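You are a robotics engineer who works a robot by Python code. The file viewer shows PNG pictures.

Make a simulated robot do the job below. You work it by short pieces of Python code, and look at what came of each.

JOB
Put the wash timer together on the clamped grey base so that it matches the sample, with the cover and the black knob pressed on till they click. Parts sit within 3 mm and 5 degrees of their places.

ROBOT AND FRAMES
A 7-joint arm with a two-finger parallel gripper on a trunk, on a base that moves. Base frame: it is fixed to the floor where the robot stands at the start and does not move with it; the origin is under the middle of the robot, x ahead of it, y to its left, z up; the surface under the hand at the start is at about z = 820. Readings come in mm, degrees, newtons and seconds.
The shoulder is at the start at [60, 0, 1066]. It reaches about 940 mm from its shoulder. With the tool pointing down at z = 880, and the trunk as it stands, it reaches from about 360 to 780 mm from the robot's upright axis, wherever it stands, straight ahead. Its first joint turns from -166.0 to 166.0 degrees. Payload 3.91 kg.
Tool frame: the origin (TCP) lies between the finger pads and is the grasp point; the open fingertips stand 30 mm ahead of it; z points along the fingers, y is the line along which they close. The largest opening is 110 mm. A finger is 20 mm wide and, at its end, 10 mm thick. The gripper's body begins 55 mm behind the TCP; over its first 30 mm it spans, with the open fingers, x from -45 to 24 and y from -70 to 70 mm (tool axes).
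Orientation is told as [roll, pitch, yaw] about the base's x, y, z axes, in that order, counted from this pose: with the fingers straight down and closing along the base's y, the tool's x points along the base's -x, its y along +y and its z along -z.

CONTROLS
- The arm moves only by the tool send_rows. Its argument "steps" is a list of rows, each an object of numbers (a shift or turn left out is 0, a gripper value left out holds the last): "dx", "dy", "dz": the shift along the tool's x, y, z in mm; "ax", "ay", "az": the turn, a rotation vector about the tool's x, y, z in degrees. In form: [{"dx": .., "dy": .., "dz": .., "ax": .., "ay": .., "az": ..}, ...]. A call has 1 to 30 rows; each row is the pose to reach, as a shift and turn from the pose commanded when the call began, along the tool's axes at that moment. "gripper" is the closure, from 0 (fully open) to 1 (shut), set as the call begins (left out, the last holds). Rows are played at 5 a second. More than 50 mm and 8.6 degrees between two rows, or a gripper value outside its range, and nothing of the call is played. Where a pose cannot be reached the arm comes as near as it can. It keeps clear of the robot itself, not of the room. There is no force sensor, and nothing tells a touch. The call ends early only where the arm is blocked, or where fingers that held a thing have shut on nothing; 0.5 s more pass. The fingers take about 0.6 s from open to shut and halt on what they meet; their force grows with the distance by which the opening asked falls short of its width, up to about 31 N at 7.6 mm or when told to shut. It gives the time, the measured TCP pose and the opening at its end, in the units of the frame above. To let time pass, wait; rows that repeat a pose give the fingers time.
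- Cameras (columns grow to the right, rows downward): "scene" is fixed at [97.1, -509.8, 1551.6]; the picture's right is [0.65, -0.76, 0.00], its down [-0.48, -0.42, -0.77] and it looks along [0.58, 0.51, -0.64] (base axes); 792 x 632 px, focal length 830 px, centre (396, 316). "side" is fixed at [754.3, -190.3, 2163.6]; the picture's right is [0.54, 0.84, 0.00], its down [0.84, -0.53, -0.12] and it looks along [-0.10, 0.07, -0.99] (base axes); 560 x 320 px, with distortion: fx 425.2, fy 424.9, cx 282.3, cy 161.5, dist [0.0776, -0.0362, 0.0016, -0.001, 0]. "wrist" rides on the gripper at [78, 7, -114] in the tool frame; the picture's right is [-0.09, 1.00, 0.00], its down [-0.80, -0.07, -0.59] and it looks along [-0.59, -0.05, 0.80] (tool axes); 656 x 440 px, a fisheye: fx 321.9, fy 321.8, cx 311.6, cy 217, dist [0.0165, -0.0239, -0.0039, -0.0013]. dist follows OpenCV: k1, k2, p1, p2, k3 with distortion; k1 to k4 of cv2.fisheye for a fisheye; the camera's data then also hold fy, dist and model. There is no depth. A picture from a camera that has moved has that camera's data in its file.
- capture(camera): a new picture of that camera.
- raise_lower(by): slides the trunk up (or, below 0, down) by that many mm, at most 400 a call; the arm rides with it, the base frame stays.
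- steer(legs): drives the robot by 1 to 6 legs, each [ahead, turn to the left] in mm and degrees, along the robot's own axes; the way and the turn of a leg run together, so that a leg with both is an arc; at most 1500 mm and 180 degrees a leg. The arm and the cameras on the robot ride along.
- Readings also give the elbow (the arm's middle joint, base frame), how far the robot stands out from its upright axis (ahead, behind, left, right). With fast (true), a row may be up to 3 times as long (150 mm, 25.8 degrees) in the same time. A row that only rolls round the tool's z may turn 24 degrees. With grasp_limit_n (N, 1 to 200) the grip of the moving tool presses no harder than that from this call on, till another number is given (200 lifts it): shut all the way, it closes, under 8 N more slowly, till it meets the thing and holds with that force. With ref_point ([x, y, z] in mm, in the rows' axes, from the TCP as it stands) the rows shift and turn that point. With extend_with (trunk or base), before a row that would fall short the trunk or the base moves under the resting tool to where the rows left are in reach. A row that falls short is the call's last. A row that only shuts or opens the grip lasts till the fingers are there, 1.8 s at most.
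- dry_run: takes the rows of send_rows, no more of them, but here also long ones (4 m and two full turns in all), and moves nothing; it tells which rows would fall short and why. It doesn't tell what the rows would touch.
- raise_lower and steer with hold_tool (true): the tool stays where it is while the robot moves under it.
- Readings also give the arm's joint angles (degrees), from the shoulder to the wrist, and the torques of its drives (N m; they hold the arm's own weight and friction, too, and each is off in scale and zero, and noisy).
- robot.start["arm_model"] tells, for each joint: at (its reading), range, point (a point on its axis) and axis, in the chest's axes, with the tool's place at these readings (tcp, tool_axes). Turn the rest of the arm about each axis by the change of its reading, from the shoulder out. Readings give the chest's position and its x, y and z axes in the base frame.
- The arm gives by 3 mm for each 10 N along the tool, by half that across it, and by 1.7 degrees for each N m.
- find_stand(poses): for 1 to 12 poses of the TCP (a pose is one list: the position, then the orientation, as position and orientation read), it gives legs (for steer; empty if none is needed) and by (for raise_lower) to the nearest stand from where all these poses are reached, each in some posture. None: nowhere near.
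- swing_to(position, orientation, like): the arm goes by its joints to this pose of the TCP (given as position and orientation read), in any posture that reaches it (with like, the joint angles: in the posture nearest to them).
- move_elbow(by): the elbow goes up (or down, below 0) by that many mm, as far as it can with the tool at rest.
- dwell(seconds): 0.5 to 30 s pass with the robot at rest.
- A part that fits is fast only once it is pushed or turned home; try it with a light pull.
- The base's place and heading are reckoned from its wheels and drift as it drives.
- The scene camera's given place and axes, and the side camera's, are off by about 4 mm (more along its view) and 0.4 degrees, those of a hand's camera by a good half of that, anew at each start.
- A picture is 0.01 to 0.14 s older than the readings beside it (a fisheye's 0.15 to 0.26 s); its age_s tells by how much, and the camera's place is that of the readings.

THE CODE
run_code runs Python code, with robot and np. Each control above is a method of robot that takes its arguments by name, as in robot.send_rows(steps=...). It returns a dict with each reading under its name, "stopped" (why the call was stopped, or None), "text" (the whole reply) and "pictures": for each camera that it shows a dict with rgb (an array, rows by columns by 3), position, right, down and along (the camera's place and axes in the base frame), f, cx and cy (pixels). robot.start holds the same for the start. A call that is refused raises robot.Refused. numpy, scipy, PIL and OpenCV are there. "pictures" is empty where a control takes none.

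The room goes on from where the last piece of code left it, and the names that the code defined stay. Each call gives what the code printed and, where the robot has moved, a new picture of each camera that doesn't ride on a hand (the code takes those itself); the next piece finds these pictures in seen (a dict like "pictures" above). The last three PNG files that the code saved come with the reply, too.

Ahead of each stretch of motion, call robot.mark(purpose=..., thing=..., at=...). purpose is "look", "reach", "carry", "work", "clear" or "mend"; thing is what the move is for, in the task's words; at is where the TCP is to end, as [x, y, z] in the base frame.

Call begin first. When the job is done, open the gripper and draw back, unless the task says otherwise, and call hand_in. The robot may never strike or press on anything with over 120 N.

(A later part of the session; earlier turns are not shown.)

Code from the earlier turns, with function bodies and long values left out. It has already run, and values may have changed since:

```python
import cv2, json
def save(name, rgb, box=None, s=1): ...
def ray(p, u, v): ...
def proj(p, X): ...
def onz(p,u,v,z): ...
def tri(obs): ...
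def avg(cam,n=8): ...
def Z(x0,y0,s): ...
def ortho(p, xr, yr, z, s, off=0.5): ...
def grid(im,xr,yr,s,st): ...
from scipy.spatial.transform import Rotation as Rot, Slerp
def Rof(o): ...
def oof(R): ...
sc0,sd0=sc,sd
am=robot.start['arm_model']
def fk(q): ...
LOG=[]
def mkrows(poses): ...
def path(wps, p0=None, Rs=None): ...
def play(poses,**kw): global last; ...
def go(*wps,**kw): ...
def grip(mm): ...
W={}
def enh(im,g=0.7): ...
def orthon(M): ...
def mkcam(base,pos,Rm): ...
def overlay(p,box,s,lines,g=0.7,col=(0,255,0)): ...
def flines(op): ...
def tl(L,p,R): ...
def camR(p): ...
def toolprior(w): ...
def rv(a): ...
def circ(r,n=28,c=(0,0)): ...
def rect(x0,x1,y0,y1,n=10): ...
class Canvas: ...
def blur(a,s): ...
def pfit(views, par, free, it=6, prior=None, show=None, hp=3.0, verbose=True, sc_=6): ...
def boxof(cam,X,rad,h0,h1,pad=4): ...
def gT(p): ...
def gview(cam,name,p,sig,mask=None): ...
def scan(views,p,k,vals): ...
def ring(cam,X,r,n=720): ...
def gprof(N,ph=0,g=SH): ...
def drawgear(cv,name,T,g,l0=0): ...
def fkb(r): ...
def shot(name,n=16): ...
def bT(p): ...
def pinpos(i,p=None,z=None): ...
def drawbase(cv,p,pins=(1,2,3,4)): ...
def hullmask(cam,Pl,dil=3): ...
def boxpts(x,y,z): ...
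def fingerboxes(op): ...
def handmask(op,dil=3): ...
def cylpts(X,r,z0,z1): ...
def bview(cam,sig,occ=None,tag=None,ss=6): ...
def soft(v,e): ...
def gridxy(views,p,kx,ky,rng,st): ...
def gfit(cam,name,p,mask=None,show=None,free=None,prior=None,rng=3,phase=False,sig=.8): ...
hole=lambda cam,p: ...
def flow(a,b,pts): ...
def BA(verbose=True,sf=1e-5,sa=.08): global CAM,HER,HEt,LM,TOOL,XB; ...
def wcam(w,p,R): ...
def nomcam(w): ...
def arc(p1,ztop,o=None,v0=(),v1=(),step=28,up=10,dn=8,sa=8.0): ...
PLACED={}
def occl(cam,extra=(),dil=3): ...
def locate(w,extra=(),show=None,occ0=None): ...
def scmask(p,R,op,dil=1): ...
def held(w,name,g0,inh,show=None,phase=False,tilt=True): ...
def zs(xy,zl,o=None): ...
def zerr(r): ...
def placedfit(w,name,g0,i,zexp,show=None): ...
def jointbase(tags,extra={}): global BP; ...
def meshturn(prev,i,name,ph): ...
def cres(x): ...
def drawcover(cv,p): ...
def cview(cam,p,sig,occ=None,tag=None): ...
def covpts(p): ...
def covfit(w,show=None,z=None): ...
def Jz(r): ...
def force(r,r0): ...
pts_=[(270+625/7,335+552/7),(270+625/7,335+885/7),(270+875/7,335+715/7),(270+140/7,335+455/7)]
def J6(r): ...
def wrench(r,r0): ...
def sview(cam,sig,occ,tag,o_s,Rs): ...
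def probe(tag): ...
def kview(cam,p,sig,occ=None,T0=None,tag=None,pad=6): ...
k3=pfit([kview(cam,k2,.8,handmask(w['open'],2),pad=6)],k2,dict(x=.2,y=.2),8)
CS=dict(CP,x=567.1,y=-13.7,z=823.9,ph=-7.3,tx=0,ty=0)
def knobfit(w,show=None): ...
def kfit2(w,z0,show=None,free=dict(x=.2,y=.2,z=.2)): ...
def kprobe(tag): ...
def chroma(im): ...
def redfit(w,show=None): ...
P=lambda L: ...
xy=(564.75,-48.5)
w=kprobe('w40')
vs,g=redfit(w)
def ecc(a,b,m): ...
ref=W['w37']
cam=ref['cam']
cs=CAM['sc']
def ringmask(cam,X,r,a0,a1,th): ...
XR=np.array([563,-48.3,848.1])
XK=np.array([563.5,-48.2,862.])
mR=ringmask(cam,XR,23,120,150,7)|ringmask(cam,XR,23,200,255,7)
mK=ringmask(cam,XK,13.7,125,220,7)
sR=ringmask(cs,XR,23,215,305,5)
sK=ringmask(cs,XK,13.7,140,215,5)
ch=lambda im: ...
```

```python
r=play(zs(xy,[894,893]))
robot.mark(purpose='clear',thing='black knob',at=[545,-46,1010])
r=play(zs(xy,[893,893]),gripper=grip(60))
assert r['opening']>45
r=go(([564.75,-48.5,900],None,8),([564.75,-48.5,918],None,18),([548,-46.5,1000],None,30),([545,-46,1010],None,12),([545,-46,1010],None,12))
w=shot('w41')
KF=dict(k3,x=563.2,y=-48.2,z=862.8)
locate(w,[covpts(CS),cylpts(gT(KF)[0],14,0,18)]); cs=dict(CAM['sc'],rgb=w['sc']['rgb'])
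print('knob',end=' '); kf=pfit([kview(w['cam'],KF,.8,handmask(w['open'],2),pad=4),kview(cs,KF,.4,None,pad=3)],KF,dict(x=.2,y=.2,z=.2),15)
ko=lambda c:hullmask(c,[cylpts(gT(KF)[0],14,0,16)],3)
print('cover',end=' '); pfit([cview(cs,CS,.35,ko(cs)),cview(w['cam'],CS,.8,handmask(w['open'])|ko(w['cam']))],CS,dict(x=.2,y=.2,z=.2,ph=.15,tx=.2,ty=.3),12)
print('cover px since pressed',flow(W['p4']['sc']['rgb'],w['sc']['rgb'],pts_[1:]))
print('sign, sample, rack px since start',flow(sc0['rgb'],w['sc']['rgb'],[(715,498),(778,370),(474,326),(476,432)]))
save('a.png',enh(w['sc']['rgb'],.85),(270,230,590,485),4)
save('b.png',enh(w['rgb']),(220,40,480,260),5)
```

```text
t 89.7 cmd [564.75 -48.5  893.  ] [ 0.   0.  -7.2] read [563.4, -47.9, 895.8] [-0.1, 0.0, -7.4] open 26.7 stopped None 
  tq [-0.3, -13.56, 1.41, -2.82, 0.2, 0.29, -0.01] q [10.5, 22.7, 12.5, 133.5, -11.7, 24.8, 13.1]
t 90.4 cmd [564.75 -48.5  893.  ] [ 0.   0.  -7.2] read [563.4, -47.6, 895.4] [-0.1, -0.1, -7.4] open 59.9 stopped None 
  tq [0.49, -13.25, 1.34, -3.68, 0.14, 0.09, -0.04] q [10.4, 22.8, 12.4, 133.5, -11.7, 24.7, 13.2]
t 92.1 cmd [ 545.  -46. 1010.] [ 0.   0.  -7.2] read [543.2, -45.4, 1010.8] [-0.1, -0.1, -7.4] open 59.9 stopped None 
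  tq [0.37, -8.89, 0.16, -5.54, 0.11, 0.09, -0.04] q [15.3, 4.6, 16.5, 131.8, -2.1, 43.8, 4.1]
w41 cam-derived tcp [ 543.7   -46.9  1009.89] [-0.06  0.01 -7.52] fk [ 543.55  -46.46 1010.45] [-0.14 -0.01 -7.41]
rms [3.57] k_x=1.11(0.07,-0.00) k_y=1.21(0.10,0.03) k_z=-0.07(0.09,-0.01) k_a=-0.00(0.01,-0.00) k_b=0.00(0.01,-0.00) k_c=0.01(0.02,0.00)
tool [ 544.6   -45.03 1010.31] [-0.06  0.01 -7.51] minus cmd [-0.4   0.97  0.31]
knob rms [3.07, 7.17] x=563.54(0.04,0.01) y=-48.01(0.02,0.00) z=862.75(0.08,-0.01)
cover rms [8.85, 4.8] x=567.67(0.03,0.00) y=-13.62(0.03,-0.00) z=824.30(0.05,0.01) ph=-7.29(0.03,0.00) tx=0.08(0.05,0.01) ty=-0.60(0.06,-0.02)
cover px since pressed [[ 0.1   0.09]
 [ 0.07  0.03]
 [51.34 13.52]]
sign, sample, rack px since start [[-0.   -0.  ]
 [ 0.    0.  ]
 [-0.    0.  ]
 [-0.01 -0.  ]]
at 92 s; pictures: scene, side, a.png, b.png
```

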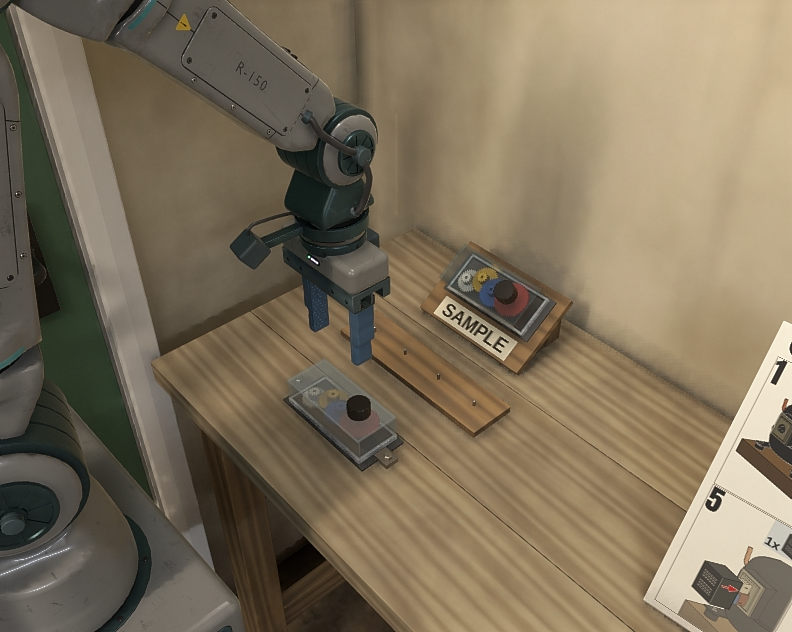

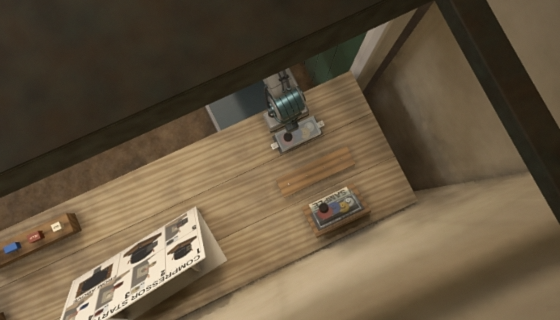

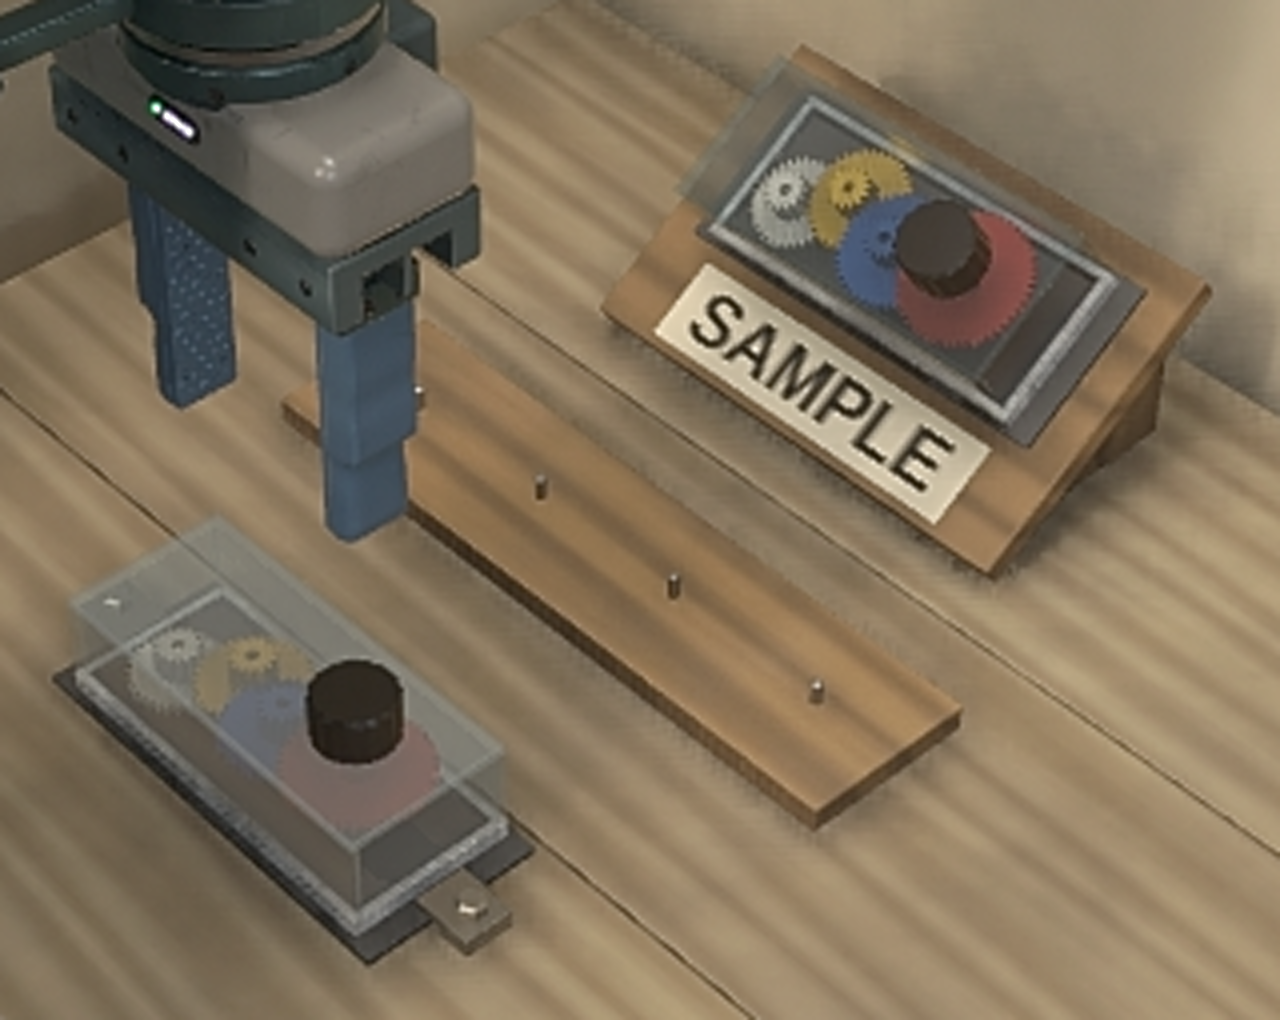

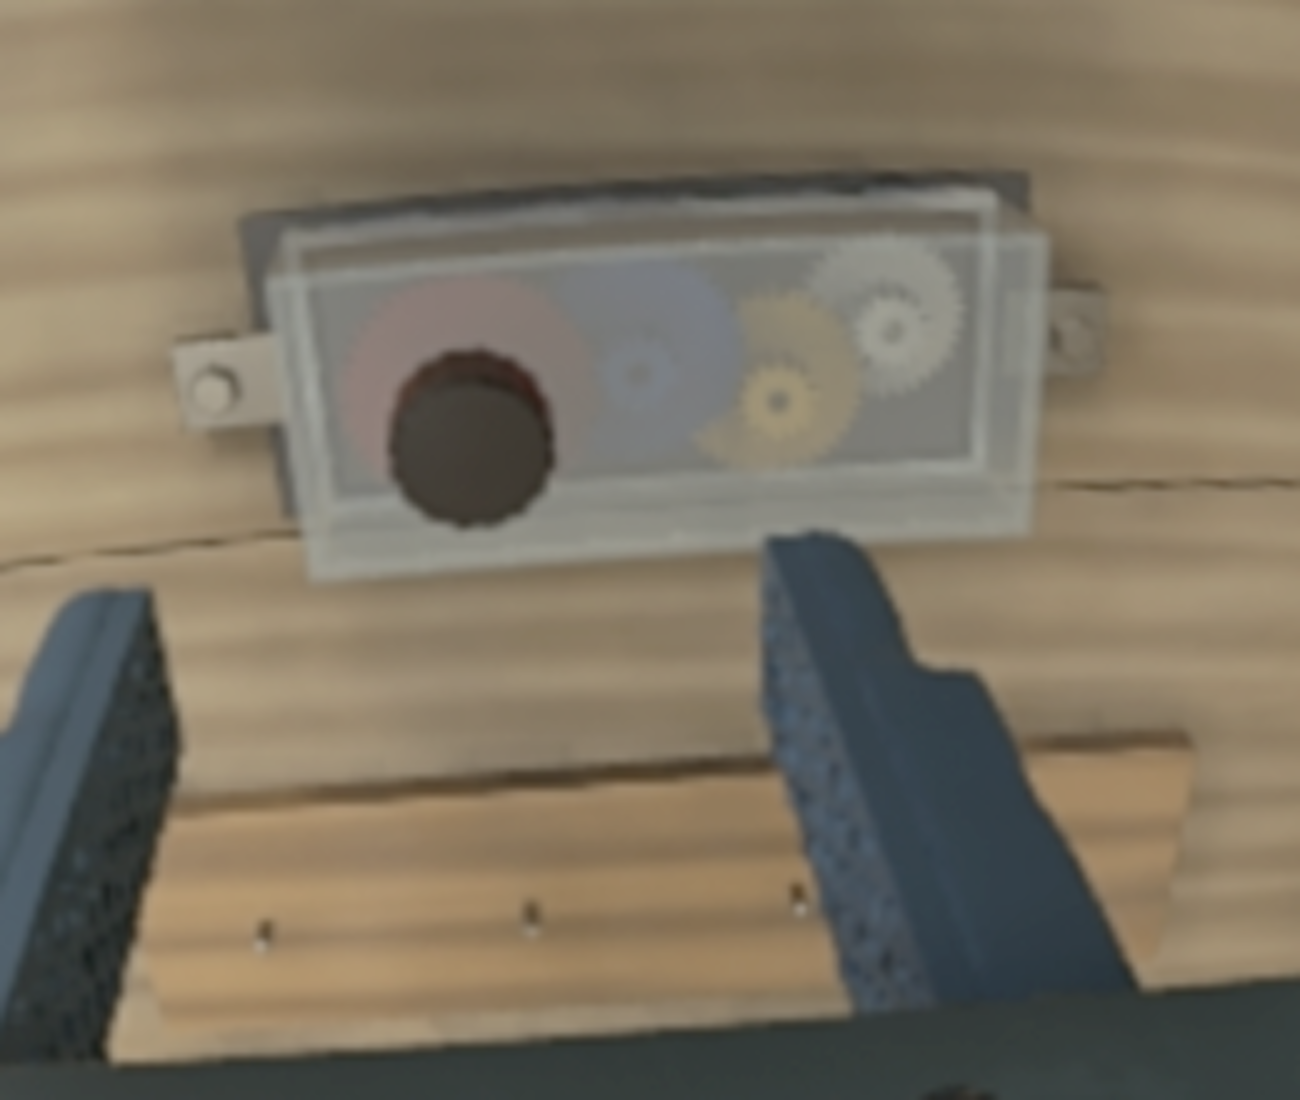

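```python
def feats(r):
    q=r['joint angles']; T=np.eye(4); ax=[];pt=[];Ts_=[]
    for i in range(7):
        a=np.array(am['axis'][i]);a/=np.linalg.norm(a);p=np.array(am['point'][i]); ax.append(T[:3,:3]@a); pt.append(T[:3,:3]@p+T[:3,3])
        R=Rot.from_rotvec(a*np.radians(q[i]-am['at'][i])).as_matrix(); M=np.eye(4);M[:3,:3]=R;M[:3,3]=p-R@p;T=T@M
    f=lambda j,X:np.cross(ax[j],X-pt[j])[2]/1000
    return [[1],[1,f(1,pt[3]),f(1,pt[5])],[1,f(2,pt[5])],[1,f(3,pt[5])],[1],[1],[1]]
byt={round(L[2]['t'],1):L for L in LOG}
free=[t for t in byt if t in(4.9,6.4,7.1,12.1,16.1,19.1,24.4,27.8,30.3,31.5,35.2,38.7,41.2,45.7,49.3,54.0,55.2,60.2,61.6,64.9,71.4,72.5,76.4,77.8,82.7,83.7,90.4,92.1)]
co=[np.linalg.lstsq(np.array([feats(byt[t][2])[j] for t in free]),np.array([byt[t][2]['joint torques'][j] for t in free]),rcond=None)[0] for j in range(7)]
def Fnet(r): return wrench(r,{'joint torques':np.array([np.dot(feats(r)[j],co[j]) for j in range(7)])})
off=lambda L:(L[2]['position'][2]+fkb(L[2])[0][2])/2-L[0][2]
Ff=np.array([Fnet(byt[t][2])[2] for t in free]); print('free Fz',Ff,Ff.std()); print('free offs',np.array([off(byt[t]) for t in free]))
for t in (66.6,67.0,70.1,85.0,86.1,87.4,88.3,89.0,89.7,90.4): print(t,Fnet(byt[t][2])[:3],round(off(byt[t]),2))
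fin=W['w41']['sc']['rgb']
for t in ('w34','w35','w36','w37','w38','w39','w40'):
    b=W[t]['sc']['rgb']; print(t,'red',ecc(ch(fin),ch(b),sR|ringmask(CAM['sc'],XR,23,140,215,5)),'knob',ecc(fin,b,sK))
```

```text
free Fz [-0.2   0.25 -0.21  0.37 -0.02  0.64  0.62 -0.98 -0.87  0.78  0.1  -1.07
 -1.02  1.75  0.08 -0.04  0.5  -0.14 -2.22 -0.46  1.37  0.34 -0.1   0.52
 -1.65  0.53  0.01 -0.67] 0.8390777939270583
free offs [ 0.02  0.57  0.48 -0.18  1.03  0.34 -0.01  0.39  1.28  0.7   0.81  0.17
 -0.49  2.    0.14  1.66  0.16  0.11  0.53  1.2   0.34  0.8   0.16  0.34
  1.08  0.58  1.84  0.63]
66.6 [-0.19 -0.43  1.18] 1.54
67.0 [-2.54  1.16  8.11] 2.91
70.1 [-0.62 -1.24 -4.95] -1.03
85.0 [-0.15  0.01  2.56] 1.76
86.1 [ 0.02  0.65 23.37] 9.08
87.4 [ 1.71 -0.92 -1.35] 0.69
88.3 [ 1.47  0.72 -3.03] -0.19
89.0 [-1.02  0.17 -2.55] -0.41
89.7 [ 1.79 -1.24 -1.05] 2.37
90.4 [-0.83  0.42  0.01] 1.84
w34 red [ 0.34 -0.01] knob [-2.84 -3.81]
w35 red [0.32 0.05] knob [ 1.68 -3.14]
w36 red [0.3 0.1] knob [-0.18 -0.89]
w37 red [ 0.56 -0.12] knob [ 0.38 -0.3 ]
w38 red [-0.05 -0.38] knob [ 0.11 -0.61]
w39 red [ 0.26 -0.14] knob [ 0.19 -0.7 ]
w40 red [ 0.21 -0.08] knob [ 0.27 -0.81]
at 92 s; pictures: none, as the robot has not moved
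```

Request:
hand_in()

```text
Handed in.
```

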